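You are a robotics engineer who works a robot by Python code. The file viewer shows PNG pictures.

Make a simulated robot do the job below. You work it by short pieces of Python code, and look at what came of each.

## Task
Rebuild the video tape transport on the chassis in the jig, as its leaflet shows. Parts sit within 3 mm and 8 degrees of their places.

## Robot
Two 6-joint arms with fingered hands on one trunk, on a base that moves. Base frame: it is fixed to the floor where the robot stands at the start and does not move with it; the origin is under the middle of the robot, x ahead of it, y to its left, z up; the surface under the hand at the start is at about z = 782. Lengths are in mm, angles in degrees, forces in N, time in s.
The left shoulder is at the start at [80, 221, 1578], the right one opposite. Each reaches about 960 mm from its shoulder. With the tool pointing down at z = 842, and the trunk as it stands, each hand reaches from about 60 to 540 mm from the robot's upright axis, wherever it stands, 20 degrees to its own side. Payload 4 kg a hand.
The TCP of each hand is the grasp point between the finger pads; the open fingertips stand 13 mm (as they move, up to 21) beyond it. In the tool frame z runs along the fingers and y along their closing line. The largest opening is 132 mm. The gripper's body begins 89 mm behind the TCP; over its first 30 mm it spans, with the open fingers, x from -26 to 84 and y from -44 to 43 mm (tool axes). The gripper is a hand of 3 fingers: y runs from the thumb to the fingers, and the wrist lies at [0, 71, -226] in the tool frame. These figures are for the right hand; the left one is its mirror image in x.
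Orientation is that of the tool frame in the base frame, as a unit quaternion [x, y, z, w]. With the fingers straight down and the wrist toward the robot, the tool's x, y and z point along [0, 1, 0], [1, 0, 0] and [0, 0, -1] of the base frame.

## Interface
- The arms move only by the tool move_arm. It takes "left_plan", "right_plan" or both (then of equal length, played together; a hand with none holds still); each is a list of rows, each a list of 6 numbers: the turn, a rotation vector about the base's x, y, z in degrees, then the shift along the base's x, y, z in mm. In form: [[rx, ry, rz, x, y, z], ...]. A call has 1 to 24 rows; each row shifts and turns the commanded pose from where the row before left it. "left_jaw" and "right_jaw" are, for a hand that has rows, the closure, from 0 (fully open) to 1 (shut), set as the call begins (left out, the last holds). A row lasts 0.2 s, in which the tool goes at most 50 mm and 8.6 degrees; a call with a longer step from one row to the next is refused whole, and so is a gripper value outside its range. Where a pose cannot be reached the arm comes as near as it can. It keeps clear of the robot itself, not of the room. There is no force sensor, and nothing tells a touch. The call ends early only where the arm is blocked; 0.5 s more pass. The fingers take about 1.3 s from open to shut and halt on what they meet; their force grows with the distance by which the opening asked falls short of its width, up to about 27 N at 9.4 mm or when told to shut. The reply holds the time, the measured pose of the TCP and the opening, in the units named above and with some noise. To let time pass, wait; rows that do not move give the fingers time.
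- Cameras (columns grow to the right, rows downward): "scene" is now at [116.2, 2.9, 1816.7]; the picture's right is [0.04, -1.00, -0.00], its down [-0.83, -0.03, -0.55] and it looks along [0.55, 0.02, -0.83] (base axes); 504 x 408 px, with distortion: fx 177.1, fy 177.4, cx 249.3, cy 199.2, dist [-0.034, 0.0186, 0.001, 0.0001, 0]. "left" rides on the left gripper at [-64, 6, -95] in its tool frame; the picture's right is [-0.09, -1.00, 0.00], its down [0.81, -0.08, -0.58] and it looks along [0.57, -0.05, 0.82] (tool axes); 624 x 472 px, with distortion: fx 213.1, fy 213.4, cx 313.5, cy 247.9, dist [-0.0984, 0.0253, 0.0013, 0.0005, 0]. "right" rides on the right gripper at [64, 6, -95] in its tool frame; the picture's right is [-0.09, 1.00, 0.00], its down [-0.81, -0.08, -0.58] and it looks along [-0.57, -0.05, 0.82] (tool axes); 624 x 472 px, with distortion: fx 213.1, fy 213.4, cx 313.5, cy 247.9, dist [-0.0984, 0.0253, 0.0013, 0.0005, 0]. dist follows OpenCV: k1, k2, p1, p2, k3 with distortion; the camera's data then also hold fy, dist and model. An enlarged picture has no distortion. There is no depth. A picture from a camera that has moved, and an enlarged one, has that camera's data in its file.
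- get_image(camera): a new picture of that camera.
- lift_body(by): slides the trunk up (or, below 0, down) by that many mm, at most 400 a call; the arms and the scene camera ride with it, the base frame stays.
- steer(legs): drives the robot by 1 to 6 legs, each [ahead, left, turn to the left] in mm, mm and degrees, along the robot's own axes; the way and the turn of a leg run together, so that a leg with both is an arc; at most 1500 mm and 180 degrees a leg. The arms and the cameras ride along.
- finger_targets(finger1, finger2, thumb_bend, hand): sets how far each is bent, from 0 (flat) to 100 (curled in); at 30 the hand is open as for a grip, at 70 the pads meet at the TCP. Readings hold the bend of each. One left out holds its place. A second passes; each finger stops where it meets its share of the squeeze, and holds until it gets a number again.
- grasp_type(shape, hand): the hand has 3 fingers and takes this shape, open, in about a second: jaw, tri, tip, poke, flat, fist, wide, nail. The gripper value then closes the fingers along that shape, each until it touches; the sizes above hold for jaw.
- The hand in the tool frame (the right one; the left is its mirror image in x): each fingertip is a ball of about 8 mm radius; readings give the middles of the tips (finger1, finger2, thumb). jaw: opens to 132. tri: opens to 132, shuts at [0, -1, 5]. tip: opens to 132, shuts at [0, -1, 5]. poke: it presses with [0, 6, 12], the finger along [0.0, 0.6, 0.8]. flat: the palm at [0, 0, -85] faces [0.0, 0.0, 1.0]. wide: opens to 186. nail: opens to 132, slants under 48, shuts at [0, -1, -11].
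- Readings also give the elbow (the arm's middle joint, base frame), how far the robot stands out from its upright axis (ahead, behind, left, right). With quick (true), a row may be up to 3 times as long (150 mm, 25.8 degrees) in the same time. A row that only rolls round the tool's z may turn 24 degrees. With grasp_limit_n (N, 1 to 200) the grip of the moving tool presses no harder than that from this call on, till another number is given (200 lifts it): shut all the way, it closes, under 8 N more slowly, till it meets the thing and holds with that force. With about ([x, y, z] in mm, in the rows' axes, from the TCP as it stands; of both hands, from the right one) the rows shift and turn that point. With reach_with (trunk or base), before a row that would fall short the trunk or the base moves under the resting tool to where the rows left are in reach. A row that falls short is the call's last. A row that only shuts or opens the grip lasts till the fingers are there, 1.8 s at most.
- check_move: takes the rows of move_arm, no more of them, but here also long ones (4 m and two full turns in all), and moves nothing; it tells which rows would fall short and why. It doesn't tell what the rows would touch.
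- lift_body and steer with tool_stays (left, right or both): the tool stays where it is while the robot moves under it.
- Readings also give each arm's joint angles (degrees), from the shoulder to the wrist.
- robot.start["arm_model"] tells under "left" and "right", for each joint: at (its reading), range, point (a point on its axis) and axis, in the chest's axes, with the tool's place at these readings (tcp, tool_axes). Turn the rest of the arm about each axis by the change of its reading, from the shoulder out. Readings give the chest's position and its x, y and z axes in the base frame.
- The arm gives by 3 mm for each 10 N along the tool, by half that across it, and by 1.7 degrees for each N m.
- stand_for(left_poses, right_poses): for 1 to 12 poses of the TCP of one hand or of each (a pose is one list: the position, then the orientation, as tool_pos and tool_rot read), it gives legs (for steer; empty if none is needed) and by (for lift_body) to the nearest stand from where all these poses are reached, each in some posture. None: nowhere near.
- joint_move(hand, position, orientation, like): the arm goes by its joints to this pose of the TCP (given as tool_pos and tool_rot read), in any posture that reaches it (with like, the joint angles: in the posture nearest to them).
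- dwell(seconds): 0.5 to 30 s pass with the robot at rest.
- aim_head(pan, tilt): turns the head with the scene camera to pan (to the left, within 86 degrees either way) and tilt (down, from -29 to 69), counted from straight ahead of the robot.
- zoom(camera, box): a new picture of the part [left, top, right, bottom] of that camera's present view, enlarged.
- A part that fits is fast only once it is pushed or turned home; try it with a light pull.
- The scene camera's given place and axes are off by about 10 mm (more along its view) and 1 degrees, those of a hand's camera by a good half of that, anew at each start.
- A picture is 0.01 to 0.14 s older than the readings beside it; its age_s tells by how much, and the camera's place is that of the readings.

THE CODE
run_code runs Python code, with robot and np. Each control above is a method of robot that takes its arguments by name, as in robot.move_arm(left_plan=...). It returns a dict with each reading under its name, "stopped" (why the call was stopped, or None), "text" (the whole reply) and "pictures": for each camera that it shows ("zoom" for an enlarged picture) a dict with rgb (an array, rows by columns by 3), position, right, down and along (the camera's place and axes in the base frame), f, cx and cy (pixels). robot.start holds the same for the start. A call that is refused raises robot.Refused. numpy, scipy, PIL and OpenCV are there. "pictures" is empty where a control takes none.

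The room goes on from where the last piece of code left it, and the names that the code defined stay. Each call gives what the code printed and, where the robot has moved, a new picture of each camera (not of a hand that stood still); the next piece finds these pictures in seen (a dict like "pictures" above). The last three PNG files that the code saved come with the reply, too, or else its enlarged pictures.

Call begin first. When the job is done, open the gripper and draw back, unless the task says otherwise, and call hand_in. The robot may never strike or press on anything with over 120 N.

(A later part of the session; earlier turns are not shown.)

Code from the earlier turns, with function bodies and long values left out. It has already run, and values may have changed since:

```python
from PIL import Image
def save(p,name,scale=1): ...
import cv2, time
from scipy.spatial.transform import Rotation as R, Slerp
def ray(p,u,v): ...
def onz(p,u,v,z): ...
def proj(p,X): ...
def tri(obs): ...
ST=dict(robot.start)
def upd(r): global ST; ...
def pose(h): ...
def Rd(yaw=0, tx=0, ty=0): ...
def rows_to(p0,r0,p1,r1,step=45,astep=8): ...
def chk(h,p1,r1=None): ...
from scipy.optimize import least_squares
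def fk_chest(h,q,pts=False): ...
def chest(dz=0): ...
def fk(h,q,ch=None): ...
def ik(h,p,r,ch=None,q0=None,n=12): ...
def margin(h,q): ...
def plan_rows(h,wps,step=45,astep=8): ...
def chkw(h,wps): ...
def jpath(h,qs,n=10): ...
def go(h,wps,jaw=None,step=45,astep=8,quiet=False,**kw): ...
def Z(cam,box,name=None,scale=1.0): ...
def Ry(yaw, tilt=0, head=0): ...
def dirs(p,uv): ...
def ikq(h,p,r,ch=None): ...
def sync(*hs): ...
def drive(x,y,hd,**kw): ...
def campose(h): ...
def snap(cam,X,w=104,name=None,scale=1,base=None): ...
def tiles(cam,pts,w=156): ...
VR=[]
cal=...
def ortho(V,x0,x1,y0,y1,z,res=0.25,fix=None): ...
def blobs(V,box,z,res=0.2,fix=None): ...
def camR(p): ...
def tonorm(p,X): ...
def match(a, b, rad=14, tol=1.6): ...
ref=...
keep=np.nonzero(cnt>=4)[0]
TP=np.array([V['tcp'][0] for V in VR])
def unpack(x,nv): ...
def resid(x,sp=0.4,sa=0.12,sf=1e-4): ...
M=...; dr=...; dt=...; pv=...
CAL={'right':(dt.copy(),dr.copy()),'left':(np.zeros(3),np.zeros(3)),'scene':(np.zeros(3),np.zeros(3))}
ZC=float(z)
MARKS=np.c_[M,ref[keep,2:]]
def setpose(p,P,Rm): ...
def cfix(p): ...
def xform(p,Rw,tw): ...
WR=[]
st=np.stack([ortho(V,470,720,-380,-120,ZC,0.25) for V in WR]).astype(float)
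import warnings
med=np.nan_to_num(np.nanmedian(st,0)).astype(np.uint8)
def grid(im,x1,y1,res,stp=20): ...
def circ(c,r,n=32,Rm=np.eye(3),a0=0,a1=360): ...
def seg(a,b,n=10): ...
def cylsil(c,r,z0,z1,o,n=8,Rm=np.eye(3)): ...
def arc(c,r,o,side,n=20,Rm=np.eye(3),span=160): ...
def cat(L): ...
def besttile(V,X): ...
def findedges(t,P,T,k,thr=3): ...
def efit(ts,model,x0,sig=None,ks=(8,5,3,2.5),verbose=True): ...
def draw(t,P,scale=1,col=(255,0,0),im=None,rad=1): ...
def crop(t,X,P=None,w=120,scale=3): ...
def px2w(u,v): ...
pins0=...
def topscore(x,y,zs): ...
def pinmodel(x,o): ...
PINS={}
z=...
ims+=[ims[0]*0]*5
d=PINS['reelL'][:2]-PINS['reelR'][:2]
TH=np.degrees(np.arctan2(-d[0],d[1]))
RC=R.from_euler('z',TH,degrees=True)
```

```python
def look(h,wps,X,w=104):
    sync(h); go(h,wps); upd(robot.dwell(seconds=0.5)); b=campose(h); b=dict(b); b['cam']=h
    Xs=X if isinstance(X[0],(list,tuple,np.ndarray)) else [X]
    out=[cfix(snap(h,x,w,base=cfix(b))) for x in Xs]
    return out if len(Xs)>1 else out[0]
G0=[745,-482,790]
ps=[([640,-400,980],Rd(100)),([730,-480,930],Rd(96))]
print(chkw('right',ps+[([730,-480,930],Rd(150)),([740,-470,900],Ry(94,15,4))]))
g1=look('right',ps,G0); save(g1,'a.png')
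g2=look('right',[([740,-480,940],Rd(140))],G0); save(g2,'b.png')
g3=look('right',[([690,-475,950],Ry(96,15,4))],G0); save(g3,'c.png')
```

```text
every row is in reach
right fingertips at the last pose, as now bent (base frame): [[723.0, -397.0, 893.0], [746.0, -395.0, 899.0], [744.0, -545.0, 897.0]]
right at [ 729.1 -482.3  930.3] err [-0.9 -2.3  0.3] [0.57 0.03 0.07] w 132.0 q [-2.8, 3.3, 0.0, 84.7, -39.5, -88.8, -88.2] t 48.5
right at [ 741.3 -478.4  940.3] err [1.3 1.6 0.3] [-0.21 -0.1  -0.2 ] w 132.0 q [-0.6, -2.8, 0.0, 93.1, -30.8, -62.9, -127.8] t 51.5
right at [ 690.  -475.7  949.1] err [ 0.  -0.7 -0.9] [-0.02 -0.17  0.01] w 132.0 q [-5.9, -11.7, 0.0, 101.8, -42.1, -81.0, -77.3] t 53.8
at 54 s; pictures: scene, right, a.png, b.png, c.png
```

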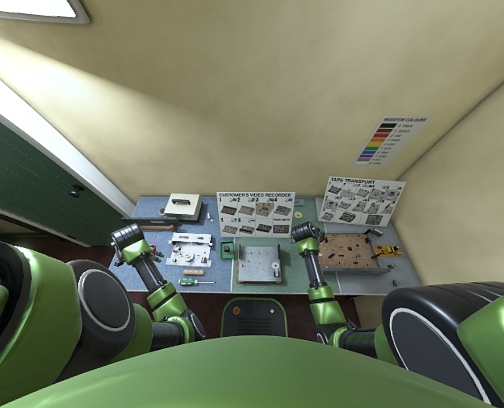

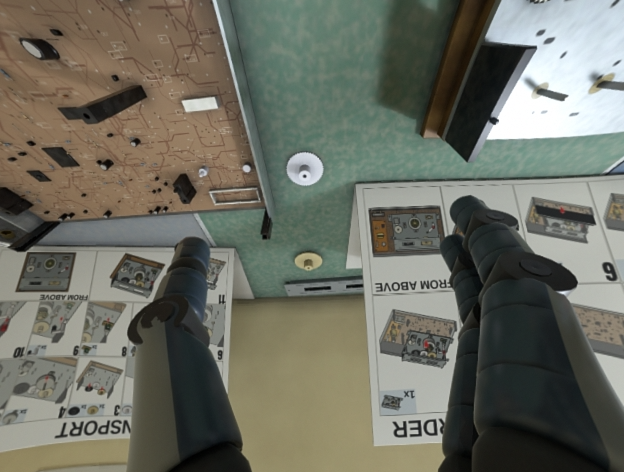

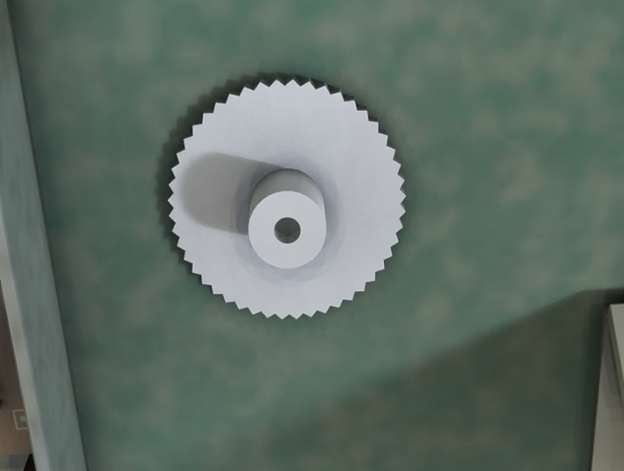

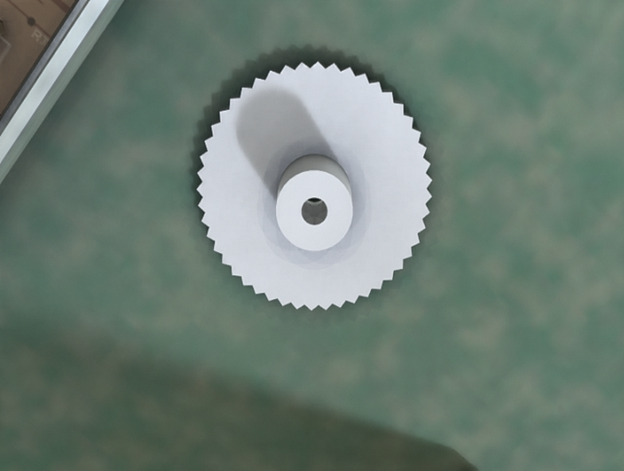

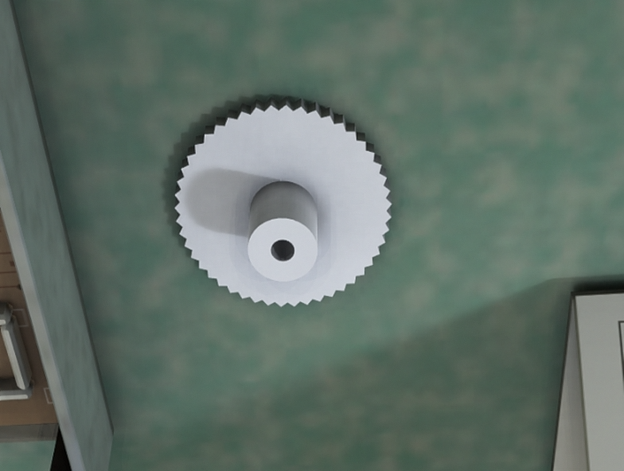

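```python
def hp(im,res):
    g=im.astype(np.float32).mean(2); return cv2.GaussianBlur(g,(0,0),0.8/res)-cv2.GaussianBlur(g,(0,0),5/res)
def zscore(Vs,box,zs,res=0.4):
    out=[]
    for z in zs:
        I=[ortho(V,*box,z,res) for V in Vs]; I=[hp(i,res) for i in I if i.sum(2).min()>10]
        I=[(i-i.mean())/i.std() for i in I]; m=np.mean(I,0); out.append((m.var(),len(I)))
    return out
zs=np.arange(778,790,1.0)
print([(z,round(a,3),n) for z,(a,n) in zip(zs,zscore(WR,(712,735,-300,-230),zs))])
print(tri([(g1,287,230),(g2,314,211),(g3,282.5,250)]))
def gearmodel(x,o):
    return cat([circ([x[0],x[1],x[2]],x[3],32),circ([x[0],x[1],x[2]],x[4],16),arc([x[0],x[1],x[5]],x[3],o,'near',12,span=120)])
for g,uv in((g1,(287,230)),(g2,(314,211)),(g3,(282.5,250))):
    c=onz(g,*uv,803); efit([g],gearmodel,[c[0],c[1],803,7,2.3,788],sig=[9,9,.01,9,9,9])
print('gear r',np.linalg.norm(onz(g1,168,203,788)-onz(g1,406,198,788))/2, 'thick', tri([(g3,293,107.5),(dict(g3,position=g3['position']),293,107.5)]) if 0 else '')
c=onz(g3,293,107,788); print([ (z,proj(g3,[c[0],c[1],z])) for z in(784,782,780)])
```

```text
[(np.float64(778.0), np.float32(0.767), 8), (np.float64(779.0), np.float32(0.877), 7), (np.float64(780.0), np.float32(0.92), 7), (np.float64(781.0), np.float32(0.962), 7), (np.float64(782.0), np.float32(0.979), 7), (np.float64(783.0), np.float32(0.96), 6), (np.float64(784.0), np.float32(0.922), 6), (np.float64(785.0), np.float32(0.873), 6), (np.float64(786.0), np.float32(0.816), 6), (np.float64(787.0), np.float32(0.756), 6), (np.float64(788.0), np.float32(0.7), 6), (np.float64(789.0), np.float32(0.647), 6)]
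(array([ 738.45, -487.71,  803.74]), [0.9, 0.4, 0.54])
fit [ 738.66 -486.82  803.      6.93    2.33  788.66] sd [0.04 0.04 0.01 0.03 0.05 0.32] n 60 med px 0.06 inl 0.97
fit [ 738.45 -488.01  803.      6.94    2.33  788.57] sd [0.04 0.04 0.01 0.03 0.05 0.46] n 60 med px 0.07 inl 1.00
fit [ 739.07 -488.29  803.      6.96    2.32  788.7 ] sd [0.05 0.04 0.01 0.04 0.05 0.18] n 60 med px 0.04 inl 1.00
gear r 22.364875934893526 thick 
[(784, array([[293.05,  97.37]])), (782, array([[293.08,  92.63]])), (780, array([[293.11,  87.95]]))]
at 54 s; pictures: none, as the robot has not moved
```

```python
GRID=np.array([[x,y,ZC] for x in np.linspace(500,665,7) for y in np.linspace(-345,-150,7)])
def localise(V,box=(480,700,-370,-130),verbose=True,pre=None):
    ts=[cfix(t) for t in V['tiles']]
    if pre is not None: ts=[xform(t,*pre) for t in ts]
    t0=ts[0]
    P0=t0['position'].copy(); R0_=camR(t0); cur=ts; x=np.zeros(6)
    for it in range(2):
        b,_=blobs(dict(tiles=cur),box,ZC)
        pairs,_=match(b,MARKS,rad=16 if it==0 else 1.5,tol=1.6 if it==0 else 0.6)
        i,j=np.array(pairs).T; n=tonorm(cur[0],np.c_[b[i,:2],np.full(len(i),ZC)]); X=np.c_[MARKS[j,:2],np.full(len(j),ZC)]
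        dist=np.linalg.norm(X.mean(0)-P0)
        def f(x):
            c=(X-P0-x[:3])@(R.from_rotvec(x[3:],degrees=True).as_matrix()@R0_)
            return np.r_[((c[:,:2]/c[:,2:]-n)*dist/0.03).ravel(),x[:3]/8,x[3:]/0.6]
        s=least_squares(f,x,loss='cauchy' if it else 'soft_l1',f_scale=2); x=s.x
        Rw=R.from_rotvec(x[3:],degrees=True).as_matrix(); tw=P0+x[:3]-Rw@P0
        cur=[xform(t,Rw,tw) for t in ts]
    e=np.abs(s.fun[:-6])*0.03
    if pre is not None: Rw,tw=Rw@pre[0],Rw@pre[1]+tw
    out=dict(cam=V['cam'],tiles=cur,T=(Rw,tw),tcp=V['tcp'],n=len(i))
    if V['tcp'] is not None: out['wtcp']=(Rw@V['tcp'][0]+tw,R.from_matrix(Rw)*V['tcp'][1])
    if verbose: print(V['cam'],'marks',len(i),'med %.3f max %.2f'%(np.median(e),e.max()),'dcam',x[:3],'drot',x[3:],'dtcp',(out['wtcp'][0]-V['tcp'][0]) if V['tcp'] is not None else '')
    return out
sync(); go('right',[([640,-560,1000],Rd(105))])
Mir=np.eye(3)-2*np.outer(RC.apply([0,1,0]),RC.apply([0,1,0])); Cm=np.array([226,-243.8,0])
def mirror(p,r): return (Cm+Mir@(np.array(p)-Cm),R.from_matrix(Mir@r.as_matrix()@np.diag([-1,1,1.])))
calL=[mirror(*c) for c in [([620,-255,930],Rd(100))]+cal]
print(chkw('left',[([600,-50,1000],Rd(-100))]+calL))
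VL=[]
sync(); go('left',[([600,-50,1000],Rd(-100))])
for c in calL[:5]:
    sync(); go('left',[c]); upd(robot.dwell(seconds=0.5)); VL.append(tiles('left',GRID,180))
Image.new('RGB',(8,8)).save('a.png')
```

```text
right at [ 642.8 -561.1  998.9] err [ 2.8 -1.1 -1.1] [ 0.33  0.16 -0.18] w 132.0 q [10.2, -12.1, 0.0, 112.1, -36.8, -84.7, -112.6] t 55.5
every row is in reach
left fingertips at the last pose, as now bent (base frame): [[619.0, -252.0, 951.0], [638.0, -241.0, 959.0], [567.0, -117.0, 916.0]]
left at [600.7 -50.5 999.5] err [ 0.7 -0.5 -0.5] [ 0.11 -0.01  0.02] w 131.9 q [-22.6, -10.7, 0.0, 110.8, -41.0, -103.2, -89.9] t 57.7
left at [ 616.  -178.7  930.9] err [1.22 0.22 0.9 ] [-0.35 -0.11  0.09] w 131.9 q [-39.4, 1.8, 0.0, 86.7, -34.4, -109.2, -62.1] t 59.7
left at [ 638.8 -199.9  919.5] err [ 0.79  1.06 -0.5 ] [0.5  0.09 0.11] w 131.9 q [-42.2, 1.9, 0.0, 84.4, -40.0, -91.4, -83.0] t 61.5
left at [ 612.1 -235.4  928.9] err [-0.28 -0.63 -1.1 ] [-0.3   0.36 -0.28] w 131.9 q [-47.0, -5.4, 0.0, 94.0, -36.1, -70.6, -112.5] t 63.7
left at [ 592.6 -176.6  950.4] err [-1.69  0.1   0.4 ] [ 0.03 -0.09  0.19] w 131.9 q [-38.8, -22.3, 0.0, 109.1, -37.8, -59.9, -87.5] t 65.7
left at [ 581.2 -140.4  939.9] err [ 2.28 -1.96 -0.1 ] [ 0.14  0.32 -0.16] w 131.9 q [-47.5, -0.3, 0.0, 84.5, -52.6, -111.1, -80.5] t 68.0
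at 69 s; pictures: scene, right, left, a.png
```

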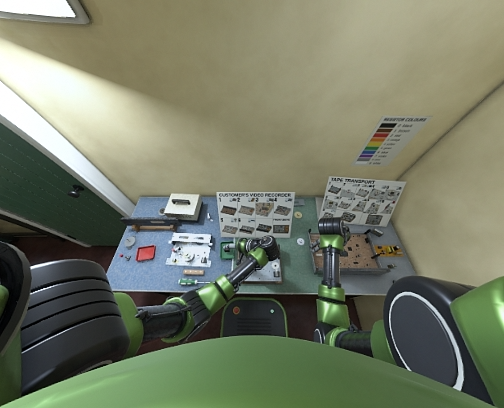

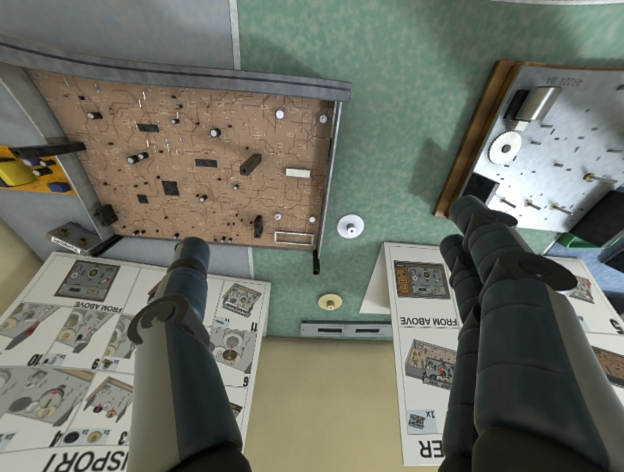

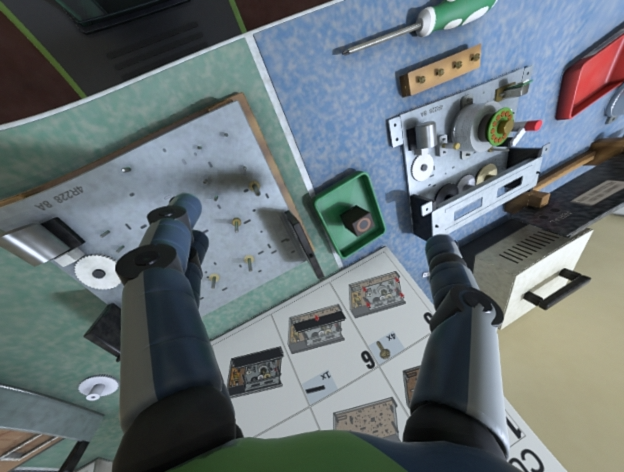

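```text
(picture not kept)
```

```python
for c in calL[5:]:
    sync(); go('left',[c]); upd(robot.dwell(seconds=0.5)); VL.append(tiles('left',GRID,180))
WL=[localise(V) for V in VL]
def handeye(Vs,Ws):
    A=[];B=[]
    for V,W_ in zip(Vs,Ws):
        a,b=V['tiles'][0],W_['tiles'][0]; Ra=camR(a)
        A.append(Ra.T@(b['position']-a['position'])); B.append(R.from_matrix(Ra.T@camR(b)).as_rotvec(degrees=True))
    return np.array(A),np.array(B)
A,B=handeye(VL,WL); print(np.c_[A,B]); print(A.mean(0),B.mean(0),A.std(0),B.std(0))
Image.new('RGB',(8,8)).save('a.png')
```

```text
left at [ 634.6 -174.8  949.4] err [ 0.    1.39 -0.6 ] [ 0.03 -0.29  0.05] w 131.9 q [-46.9, -5.0, 0.0, 93.5, -46.2, -103.0, -45.8] t 70.2
left at [ 563.9 -185.4  896.9] err [-1.35  0.35 -0.1 ] [-0.23 -0.34  0.24] w 131.9 q [-45.3, -2.8, 0.0, 86.0, -31.2, -108.6, -52.8] t 71.9
left at [ 600.3 -215.7  959.1] err [ 0.55  0.62 -0.9 ] [ 0.12  0.4  -0.34] w 131.9 q [-38.7, -8.3, 0.0, 103.3, -21.3, -100.5, -52.5] t 73.6
left at [ 596.6 -182.9  919.2] err [ 1.63 -1.25 -0.8 ] [-0.35  0.11  0.18] w 131.9 q [-39.9, 1.6, 0.0, 85.0, -34.3, -96.5, -96.5] t 76.0
left at [ 594.4 -180.9  940.9] err [-0.57  0.75  0.9 ] [ 0.35  0.13 -0.04] w 131.9 q [-44.5, -10.4, 0.0, 100.5, -25.5, -106.5, -18.7] t 79.1
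left marks 32 med 0.023 max 0.20 dcam [-1.74 -1.74  5.2 ] drot [ 0.26 -0.33  0.5 ] dtcp [-1.23 -0.76  5.59]
left marks 34 med 0.020 max 0.26 dcam [-3.27 -1.45  5.18] drot [ 0.19 -0.4   0.48] dtcp [-2.39 -0.65  5.5 ]
left marks 34 med 0.014 max 0.11 dcam [-3.61  2.37  5.58] drot [-0.02 -0.42  0.57] dtcp [-2.33  2.59  5.79]
left marks 34 med 0.012 max 0.10 dcam [-5.63  2.31  3.75] drot [-0.12 -0.17  0.65] dtcp [-4.65  2.88  4.09]
left marks 20 med 0.023 max 0.41 dcam [-3.27 -2.88  4.01] drot [ 0.29 -0.58  0.44] dtcp [-2.39 -1.95  4.66]
left marks 26 med 0.017 max 0.11 dcam [-3.32 -3.02  4.27] drot [ 0.08 -0.43  0.61] dtcp [-2.93 -1.92  5.  ]
left marks 25 med 0.012 max 0.11 dcam [-2.44 -2.33  5.1 ] drot [ 0.45 -0.29  0.55] dtcp [-2.01 -0.97  5.46]
left marks 30 med 0.012 max 0.07 dcam [-3.28 -1.92  6.16] drot [ 0.21 -0.07  0.58] dtcp [-2.97 -0.83  6.18]
left marks 35 med 0.014 max 0.15 dcam [-1.63  0.66  6.75] drot [ 0.22 -0.43  0.39] dtcp [-0.64  1.29  6.88]
left marks 30 med 0.015 max 0.12 dcam [-0.83 -2.08  5.32] drot [ 0.05 -0.    0.66] dtcp [-1.15 -1.    5.35]
[[-1.66  1.49 -5.3  -0.35  0.48 -0.27]
 [-2.74  1.11 -5.56 -0.27  0.56 -0.19]
 [-2.45  0.28 -6.61 -0.19  0.64 -0.24]
 [-2.69  0.06 -6.62 -0.23  0.56 -0.31]
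 [-2.33  0.22 -5.44 -0.3   0.66 -0.3 ]
 [-2.68  1.75 -5.3  -0.42  0.55 -0.29]
 [-2.15  0.8  -5.66 -0.33  0.67 -0.2 ]
 [-3.58  0.99 -6.21 -0.29  0.5  -0.24]
 [-0.86  0.9  -6.87 -0.29  0.52 -0.19]
 [-2.88  2.71 -4.21 -0.22  0.53 -0.34]]
[-2.4   1.03 -5.78] [-0.29  0.57 -0.26] [0.7  0.76 0.77] [0.06 0.06 0.05]
at 80 s; pictures: scene, left, a.png
```

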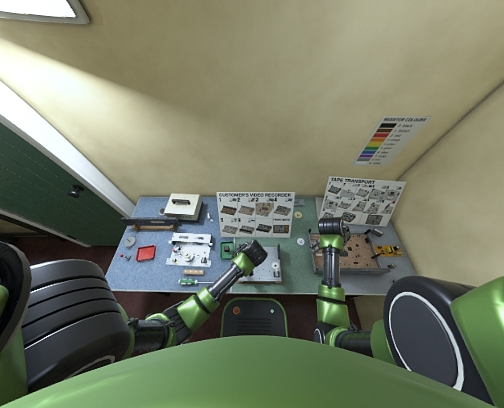

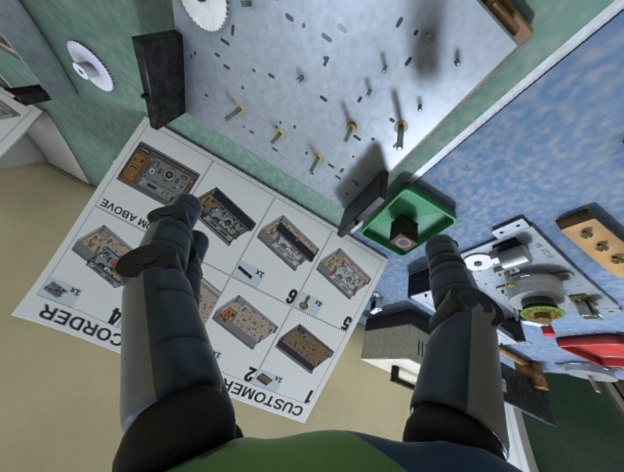

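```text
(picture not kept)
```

```python
CAL['left']=(A.mean(0),B.mean(0))
WA=WR+WL; ims=[]
def C2W(x,y,z=0): return np.r_[PINS['idler'][:2],ZC]+RC.apply([x,y,z])
def W2C(p): return RC.inv().apply(np.array(p)-np.r_[PINS['idler'][:2],ZC])
for n,c,h in (('armF',(-90.9,90.9),9.5),('headL',(-123.2,89.9),9),('headR',(-123.2,63.6),9),('armP',(-70.7,90.9),39.3)):
    X=C2W(*c,h); ts=[t for t in (besttile(V,X) for V in WA) if t is not None]
    r_=2.5 if n=='armP' else 1.5
    print(n,len(ts),end=' '); f=efit(ts,pinmodel,[*X,r_,r_*.47],sig=[9,9,9,9,.02],ks=(3,2,2)); PINS[n]=f; print(W2C(f[:3]))
    for t in ts[-2:]: ims.append(crop(t,[f[0],f[1],f[2]-5],pinmodel(f,t['position'])[0],90,3))
Image.fromarray(np.vstack([np.hstack(ims[i:i+4]) for i in(0,4)])).save('a.png')
sync(); go('left',[([620,-160,960],Rd(-92))]); upd(robot.dwell(seconds=0.5))
G2=np.array([C2W(x,y,z) for x in(-100,0,40) for y in(-115,0,115) for z in(0,60)])
Wl1=localise(tiles('left',G2,180))
go('left',[([690,-250,950],Rd(-100))]); upd(robot.dwell(seconds=0.5))
Wl2=localise(tiles('left',G2,180))
Image.fromarray(np.vstack([grid(ortho(V,590,720,-390,-100,875,0.25),720,-100,0.25) for V in(Wl1,Wl2)])).save('b.png')
```

```text
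armF 16 fit [ 542.63 -158.91  825.56    1.49    0.69] sd [0.02 0.02 0.07 0.02 0.02] n 475 med px 0.12 inl 0.95
[-90.92  90.86   9.95]
headL 8 fit [ 510.46 -162.17  824.6     1.51    0.71] sd [0.02 0.03 0.14 0.02 0.01] n 229 med px 0.15 inl 0.93
[-123.24   89.8     8.99]
headR 16 fit [ 512.3  -188.35  824.55    1.49    0.7 ] sd [0.01 0.02 0.07 0.01 0.01] n 488 med px 0.11 inl 0.96
[-123.19   63.56    8.93]
armP 15 fit [ 562.76 -157.52  854.84    2.47    1.22] sd [0.02 0.02 0.07 0.02 0.02] n 445 med px 0.14 inl 0.99
[-70.74  90.87  39.23]
left at [ 620.2 -160.6  960.1] err [ 0.2 -0.6  0.1] [-0.34  0.24  0.28] w 131.9 q [-36.5, 0.5, 0.0, 93.0, -36.2, -112.1, -67.7] t 81.1
left marks 29 med 0.018 max 0.08 dcam [ 1.61 -0.26  0.56] drot [-0.03  0.04  0.  ] dtcp [ 1.54 -0.31  0.51]
left at [ 690.2 -249.6  949.9] err [ 0.2  0.4 -0.1] [0.12 0.1  0.24] w 131.9 q [-41.7, 17.0, 0.0, 70.3, -36.1, -105.5, -66.1] t 82.8
left marks 22 med 0.032 max 0.54 dcam [ 0.7  -1.51  0.34] drot [ 0.11 -0.05 -0.08] dtcp [ 0.79 -1.41  0.4 ]
at 83 s; pictures: scene, left, a.png, b.png
```

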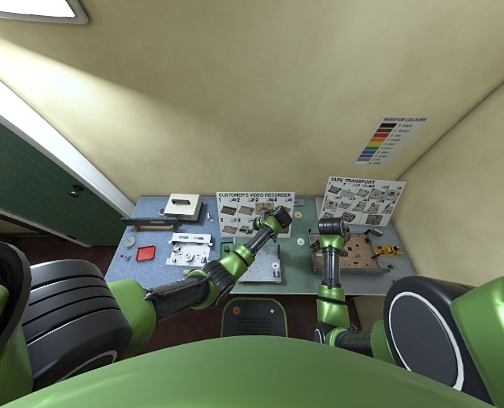

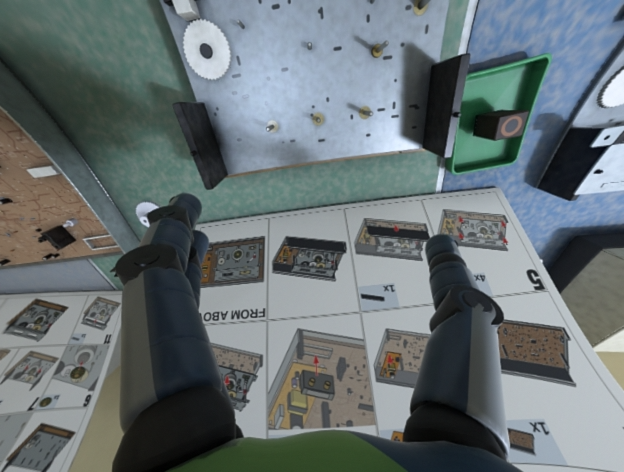

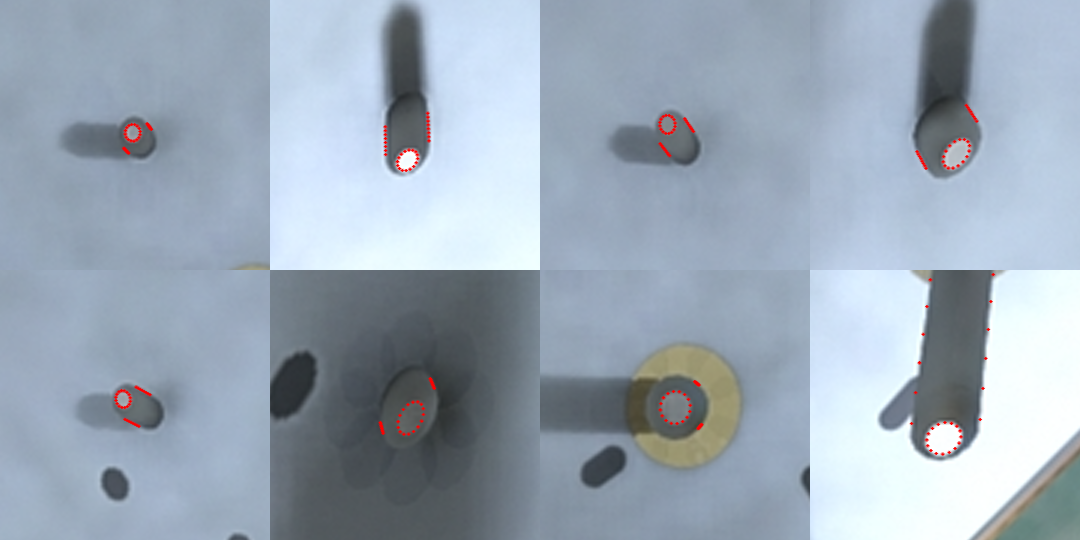

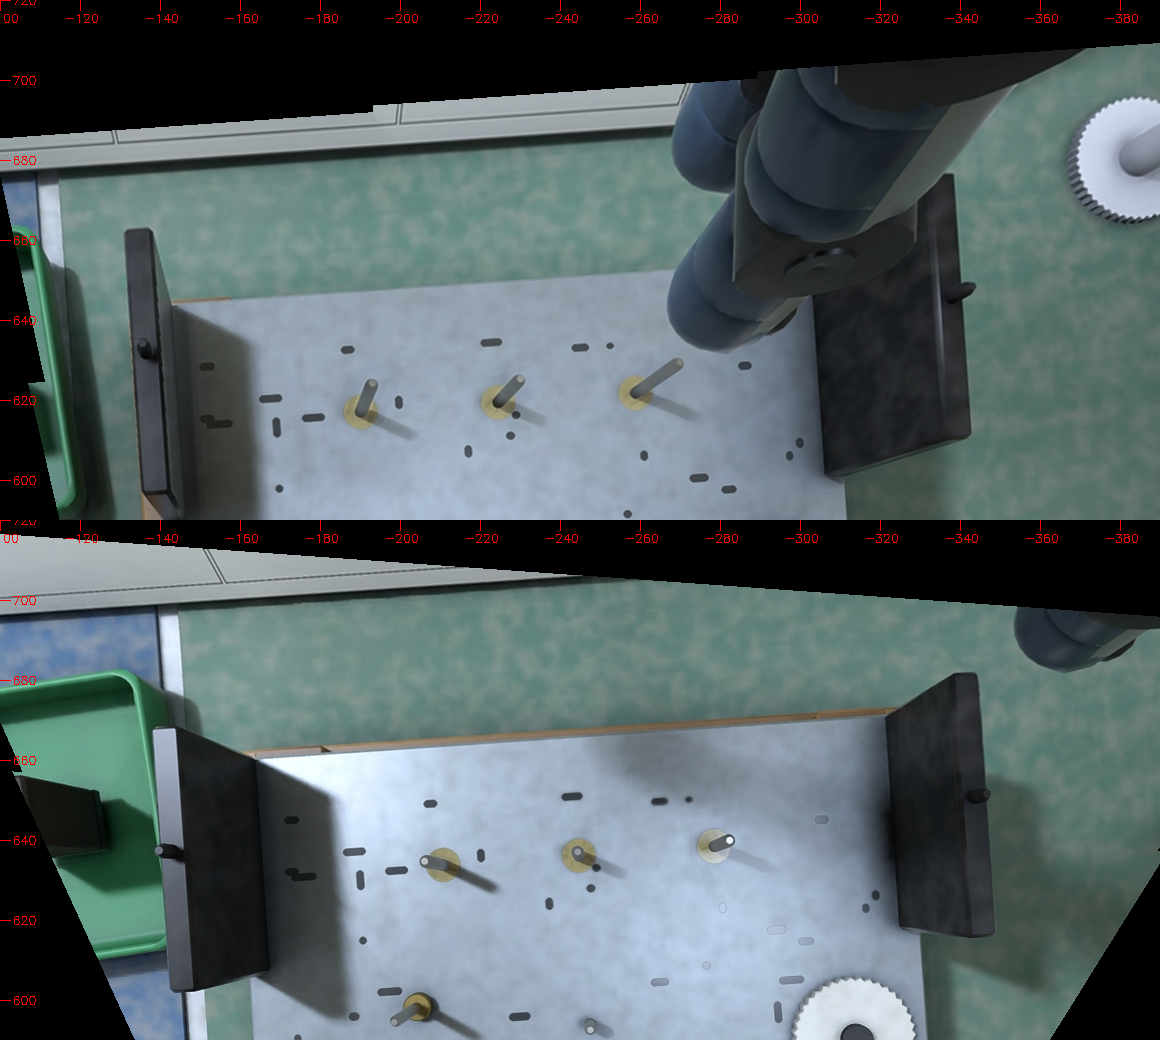

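```python
sync()
wl=[([600,-120,1000],Rd(-110)),([540,-90,1000],Ry(-170,45,-80))]
wr=[([580,-430,980],Rd(100))]
print(ikq('left',*wl[-1]),chkw('left',wl),chkw('right',wr))
```

```text
None left hand would fall short: row 2 (row 2: joint 6 at its end (1 is at the shoulder); short by 12.0 mm and 13.0 degrees; no clear posture reaches the last pose from here; it does with the base 71.0 mm ahead and 71.0 to the left; it does with the tool turned by [-12.0, 6.0, -8.0] degrees about the base axes; with reach_with the robot looks for a place from which the rows are in reach)
left fingertips at the last pose, as now bent (base frame): [[466.0, -99.0, 989.0], [469.0, -116.0, 1006.0], [614.0, -81.0, 998.0]] every row is in reach
right fingertips at the last pose, as now bent (base frame): [[553.0, -358.0, 976.0], [577.0, -354.0, 976.0], [591.0, -503.0, 978.0]]
at 83 s; pictures: scene
```

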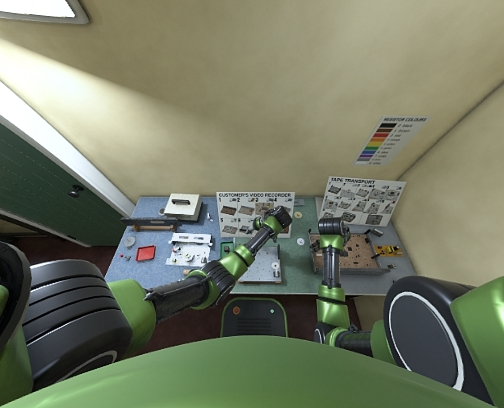

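```python
def mount(h):
    A=[];B=[]
    for V in (VR if h=='right' else VL):
        t=cfix(V['tiles'][0]); p,q=V['tcp']; A.append(q.inv().apply(t['position']-p)); B.append(q.inv()*R.from_matrix(camR(t)))
    return np.mean(A,0),R.concatenate(B).mean()
MNT={h:mount(h) for h in('left','right')}; print({h:(m[0],m[1].as_matrix()) for h,m in MNT.items()})
def lookpose(h,cpos,tgt,roll=0,off=0):
    a=np.array(tgt,float)-cpos; a/=np.linalg.norm(a); up=np.array([0,0,1.]); dn=up-a*(a@up); dn/=np.linalg.norm(dn); rt=np.cross(dn,a)
    Rc=R.from_matrix(np.stack([rt,dn,a],1))*R.from_euler('zx',[0,-off],degrees=True)
    Rc=R.from_rotvec(a*np.radians(roll))*Rc
    r=Rc*MNT[h][1].inv(); return np.array(cpos,float)-r.apply(MNT[h][0]),r
for roll in (-60,-40,-20,0,20,40,60):
    c=lookpose('left',[500,-40,1080],[580,-430,1050],roll); print(roll,c[0],ikq('left',*c))
```

```text
{'left': (array([ -65.35,    9.16, -100.6 ]), array([[-0.1 ,  0.81,  0.58],
       [-0.99, -0.08, -0.06],
       [-0.01, -0.58,  0.82]])), 'right': (array([ 62.23,  -0.69, -92.01]), array([[-0.09, -0.82, -0.57],
       [ 1.  , -0.08, -0.05],
       [-0.01, -0.57,  0.82]]))}
-60 [ 521.21 -157.72 1067.08] [8, -17, 0, 112, 38, -95, -136]
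-40 [ 522.68 -157.36 1066.33] [7, -24, 0, 120, 38, -81, -149]
-20 [ 524.31 -157.01 1066.14] [7, -32, 0, 125, 43, -64, -165]
0 [ 525.92 -156.71 1066.54] None
20 [ 527.31 -156.5  1067.47] [9, -44, 0, 122, -94, 42, -50]
40 [ 528.31 -156.4  1068.82] None
60 [ 528.8  -156.42 1070.43] None
at 83 s; pictures: none, as the robot has not moved
```

```python
c=lookpose('left',[500,-40,1080],[580,-430,1050],-50)
wl=[([600,-120,1000],Rd(-110)),c]; wr=[([600,-450,980],Rd(165))]
print(chkw('left',wl),chkw('right',wr))
go('left',wl); go('right',wr)
ims=[];own=[]
for sh in ('jaw','tri','tip','nail'):
    upd(robot.grasp_type(shape=sh,hand='right'))
    for j in (0.6,0.75,0.88):
        upd(robot.move_arm(right_plan=[[0]*6],right_jaw=j)); print(sh,j,ST['right_gripper_width'],ST['right_bend'],ST['right_fingertips'])
    ims.append(snap('left',pose('right')[0]+[0,0,50],140)['rgb']); own.append(snap('right',pose('right')[0],260)['rgb'])
Image.fromarray(np.vstack([np.hstack(ims[:2]),np.hstack(ims[2:])])).save('a.png')
Image.fromarray(np.vstack([np.hstack(own[:2]),np.hstack(own[2:])])).save('b.png')
```

```text
every row is in reach
left fingertips at the last pose, as now bent (base frame): [[461.0, -167.0, 1111.0], [477.0, -179.0, 1125.0], [572.0, -152.0, 1013.0]] every row is in reach
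right fingertips at the last pose, as now bent (base frame): [[523.0, -441.0, 976.0], [530.0, -418.0, 976.0], [670.0, -468.0, 978.0]]
left at [ 522.4 -158.8 1068.5] err [ 0.49 -1.26  1.86] [ 0.   -0.21  0.15] w 131.9 q [7.0, -21.0, 0.0, 117.5, 37.3, -88.3, -141.6] t 86.7
right at [ 599.  -449.6  982.9] err [-1.   0.4  2.9] [ 0.16 -0.02  0.05] w 132.0 q [-4.4, -26.7, 0.0, 120.0, -17.5, -56.9, -151.9] t 88.9
jaw 0.6 52.7 [54.0, 54.0, 54.0] [[12.1, 34.3, 5.0], [-11.8, 33.4, 5.3], [0.5, -35.1, 4.5]]
jaw 0.75 31.8 [62.0, 62.0, 61.0] [[11.5, 21.1, 3.9], [-12.2, 21.5, 3.6], [-0.3, -20.8, 2.2]]
jaw 0.88 14.9 [66.0, 66.0, 66.0] [[11.7, 14.8, 4.5], [-12.1, 14.6, 5.3], [0.4, -14.4, 4.0]]
tri 0.6 52.4 [54.0, 54.0, 54.0] [[11.9, 33.6, 5.3], [-11.9, 34.4, 4.7], [0.8, -34.3, 4.1]]
tri 0.75 33.6 [60.0, 60.0, 60.0] [[11.5, 24.1, 4.1], [-12.3, 23.8, 4.7], [0.0, -24.2, 3.6]]
tri 0.88 16.7 [65.0, 65.0, 65.0] [[11.5, 16.4, 4.8], [-12.4, 16.0, 5.3], [0.0, -16.1, 3.8]]
tip 0.6 51.7 [54.0, 54.0, 54.0] [[11.8, 34.2, 5.9], [-11.8, 34.0, 6.5], [-0.7, -34.8, 3.8]]
tip 0.75 31.2 [62.0, 62.0, 61.0] [[12.0, 21.1, 4.1], [-12.0, 20.8, 3.8], [0.5, -22.2, 2.8]]
tip 0.88 16.2 [65.0, 65.0, 65.0] [[12.8, 15.8, 4.8], [-12.2, 16.3, 5.3], [0.1, -16.8, 4.2]]
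nail 0.6 53.0 [60.0, 60.0, 48.0] [[12.3, 29.1, -8.0], [-11.6, 29.2, -8.3], [0.4, -30.0, -8.0]]
nail 0.75 33.4 [65.0, 65.0, 48.0] [[12.6, 24.5, -11.5], [-11.4, 24.1, -11.6], [-0.3, -26.2, -11.9]]
nail 0.88 15.7 [71.0, 71.0, 51.0] [[11.9, 14.3, -11.2], [-11.9, 15.2, -11.0], [0.4, -16.0, -12.3]]
at 111 s; pictures: scene, right, left, a.png, b.png
```

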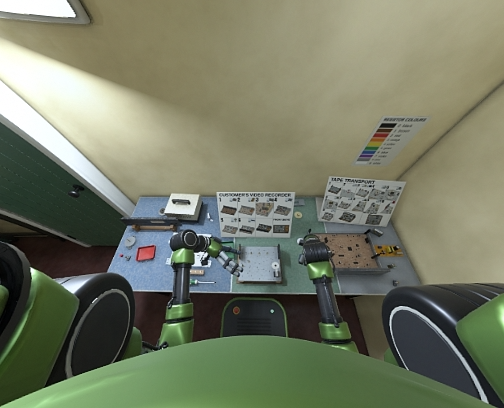

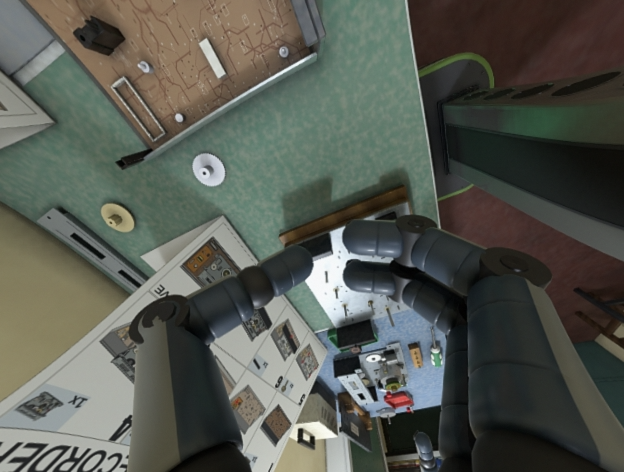

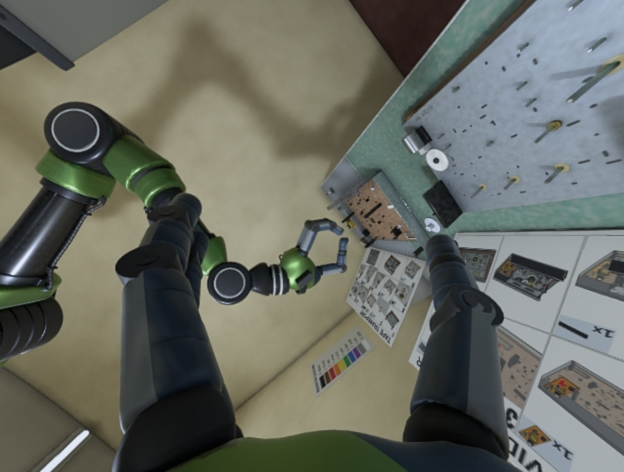

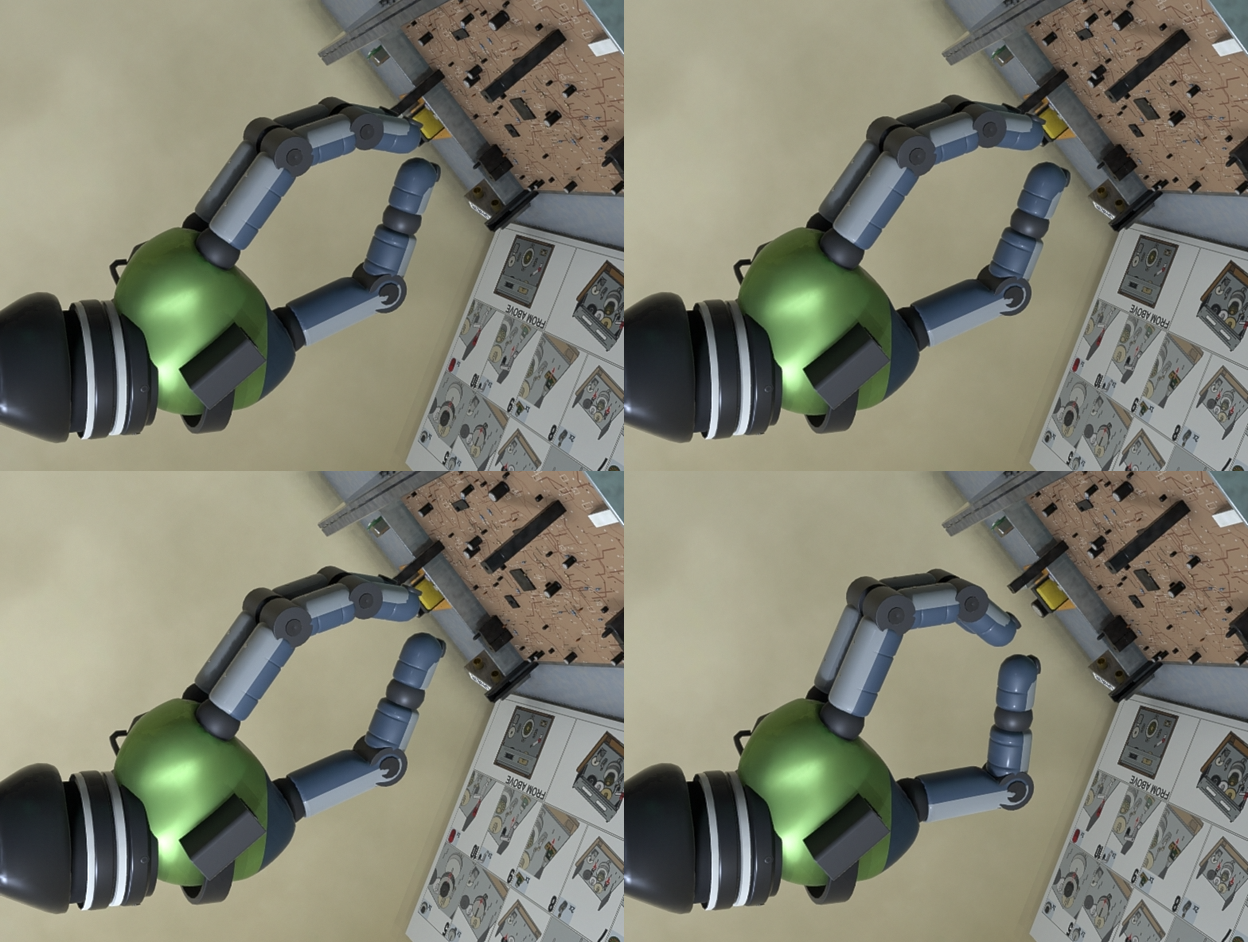

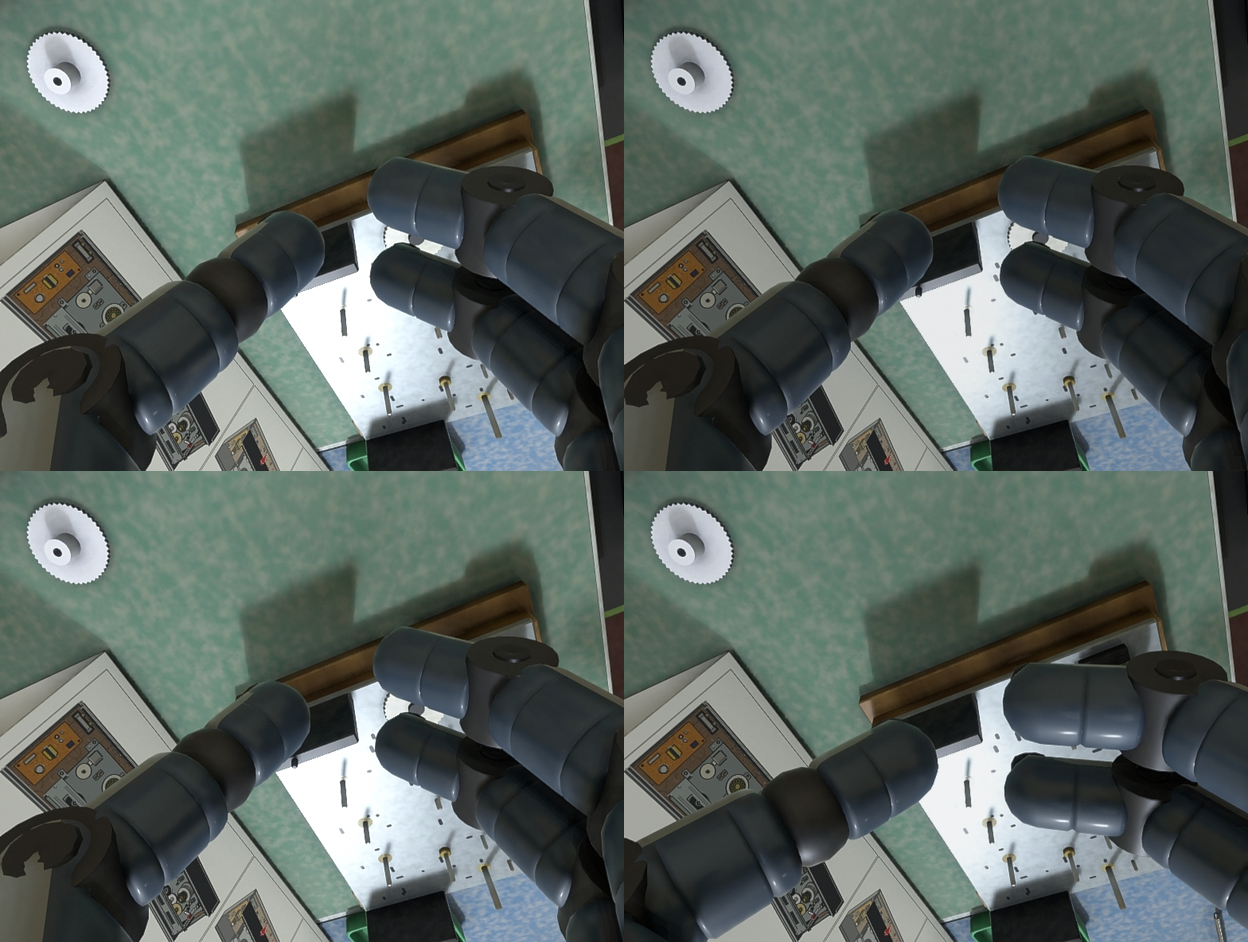

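```python
def planeimg(t,O,ex,ey,ur,vr,res,stp=20):
    us=np.arange(ur[0],ur[1],res); vs=np.arange(vr[0],vr[1],res); uu,vv=np.meshgrid(us,vs)
    P=(np.array(O)+uu[...,None]*np.array(ex)+vv[...,None]*np.array(ey)).reshape(-1,3)
    m=proj(t,P).reshape(uu.shape+(2,)).astype(np.float32); im=cv2.remap(t['rgb'],m[...,0],m[...,1],cv2.INTER_CUBIC)
    ov=im.copy()
    for u in np.arange(np.ceil(ur[0]/stp)*stp,ur[1],stp):
        c=int(round((u-ur[0])/res)); cv2.line(ov,(c,0),(c,im.shape[0]),(255,255,0),1); cv2.putText(im,'%d'%u,(c+1,12),0,0.38,(255,0,0),1); cv2.putText(ov,'%d'%u,(c+1,12),0,0.38,(255,0,0),1)
    for v in np.arange(np.ceil(vr[0]/stp)*stp,vr[1],stp):
        c=int(round((v-vr[0])/res)); cv2.line(ov,(0,c),(im.shape[1],c),(255,255,0),1); cv2.putText(im,'%d'%v,(1,c-2),0,0.38,(255,0,0),1); cv2.putText(ov,'%d'%v,(1,c-2),0,0.38,(255,0,0),1)
    return cv2.addWeighted(im,0.7,ov,0.3,0)
upd(robot.grasp_type(shape='jaw',hand='right')); ims=[]
for j in (0.5,0.88):
    upd(robot.move_arm(right_plan=[[0]*6],right_jaw=j)); p,q=pose('right')
    t=cfix(snap('left',p+[0,0,50],130)); print(j,ST['right_fingertips'],q.inv().apply(t['position']-p))
    ims.append(planeimg(t,p,q.apply([0,1,0]),q.apply([0,0,1]),(-90,90),(-150,30),0.3,10))
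Image.fromarray(np.hstack(ims)).save('a.png')
t=cfix(snap('left',p+[0,0,150],300))
Image.fromarray(planeimg(t,p,q.apply([0,1,0]),q.apply([0,0,1]),(-120,400),(-380,40),0.6,20)).save('b.png')
```

```text
0.5 [[12.4, 39.9, 4.8], [-12.2, 39.4, 5.0], [-0.1, -41.6, 4.0]] [-370.11  202.    -94.45]
0.88 [[11.5, 15.1, 5.2], [-11.9, 14.4, 5.0], [0.7, -17.0, 3.5]] [-370.11  202.    -94.45]
at 115 s; pictures: scene, a.png, b.png
```

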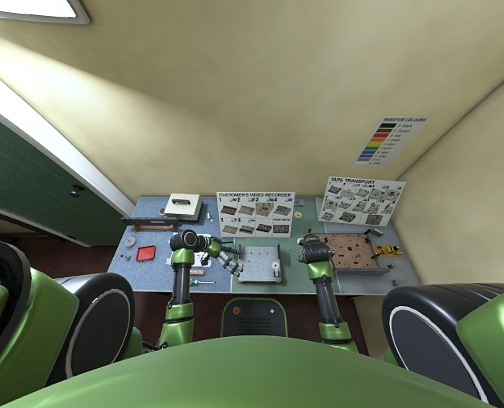

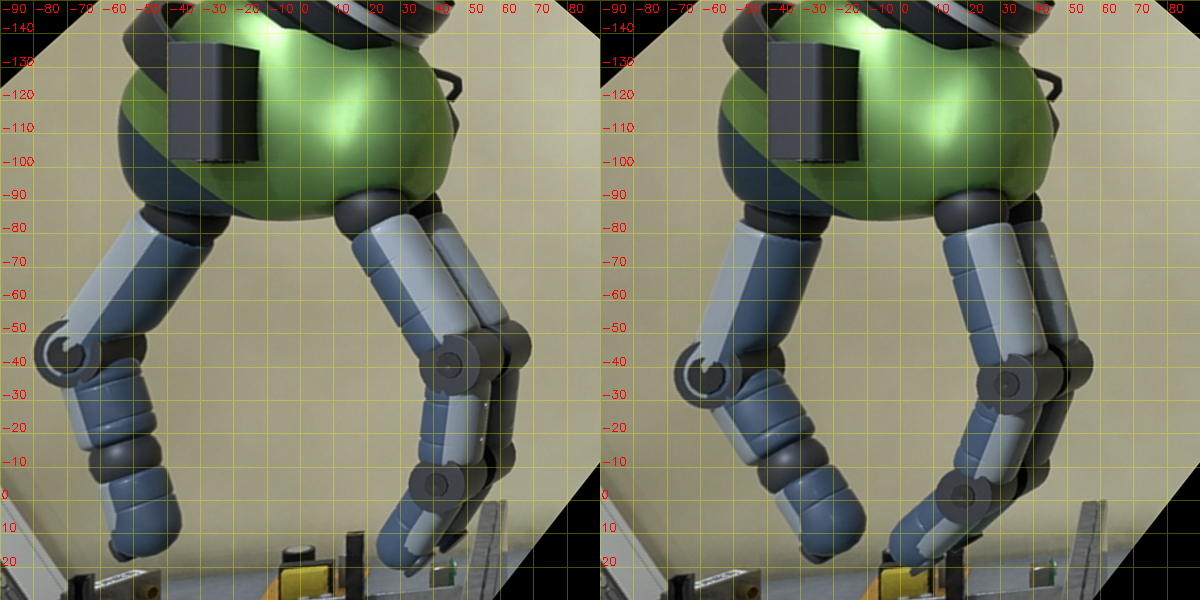

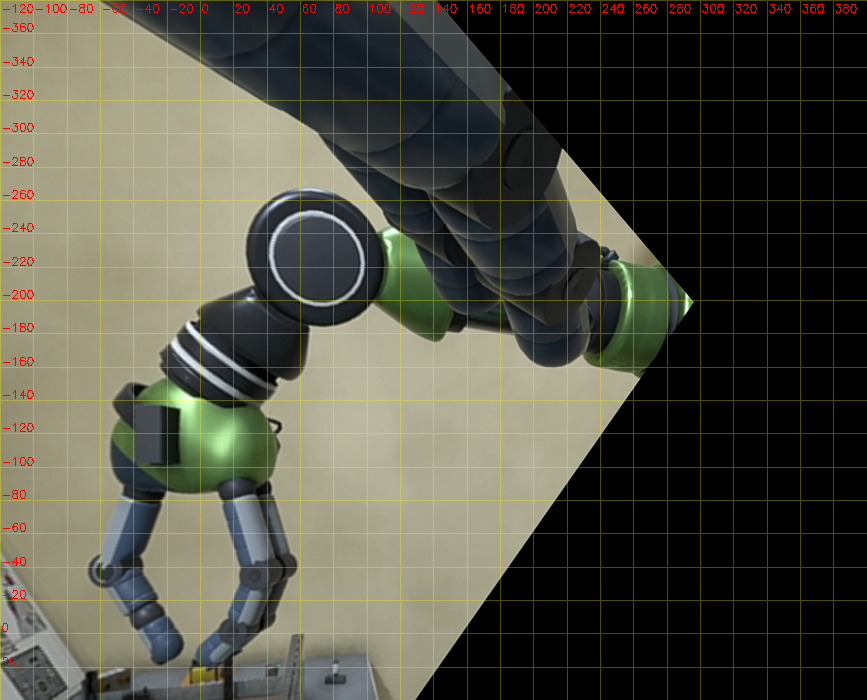

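```python
def sphsil(c,r,o,n=24):
    c=np.array(c,float); d=c-o; L=np.linalg.norm(d); d/=L; e1=np.cross(d,[0.3,0.5,0.8]); e1/=np.linalg.norm(e1); e2=np.cross(d,e1)
    return circ(c-d*r*r/L,r*np.sqrt(1-r*r/L/L),n,np.stack([e1,e2,d],1))
def tips(h):
    p,q=pose(h); return p+q.apply(ST[h+'_fingertips'])
p,q=pose('right'); ims=[]
tl=cfix(snap('left',p,104)); tr=cfix(snap('right',p,140))
for t in(tl,tr):
    P=cat([sphsil(c,8,t['position'],40) for c in tips('right')])[0]; ims.append(crop(t,p,P,230 if t is tl else 460,4 if t is tl else 2))
Image.fromarray(np.hstack(ims)).save('a.png')
```

```text
at 115 s; pictures: a.png
```

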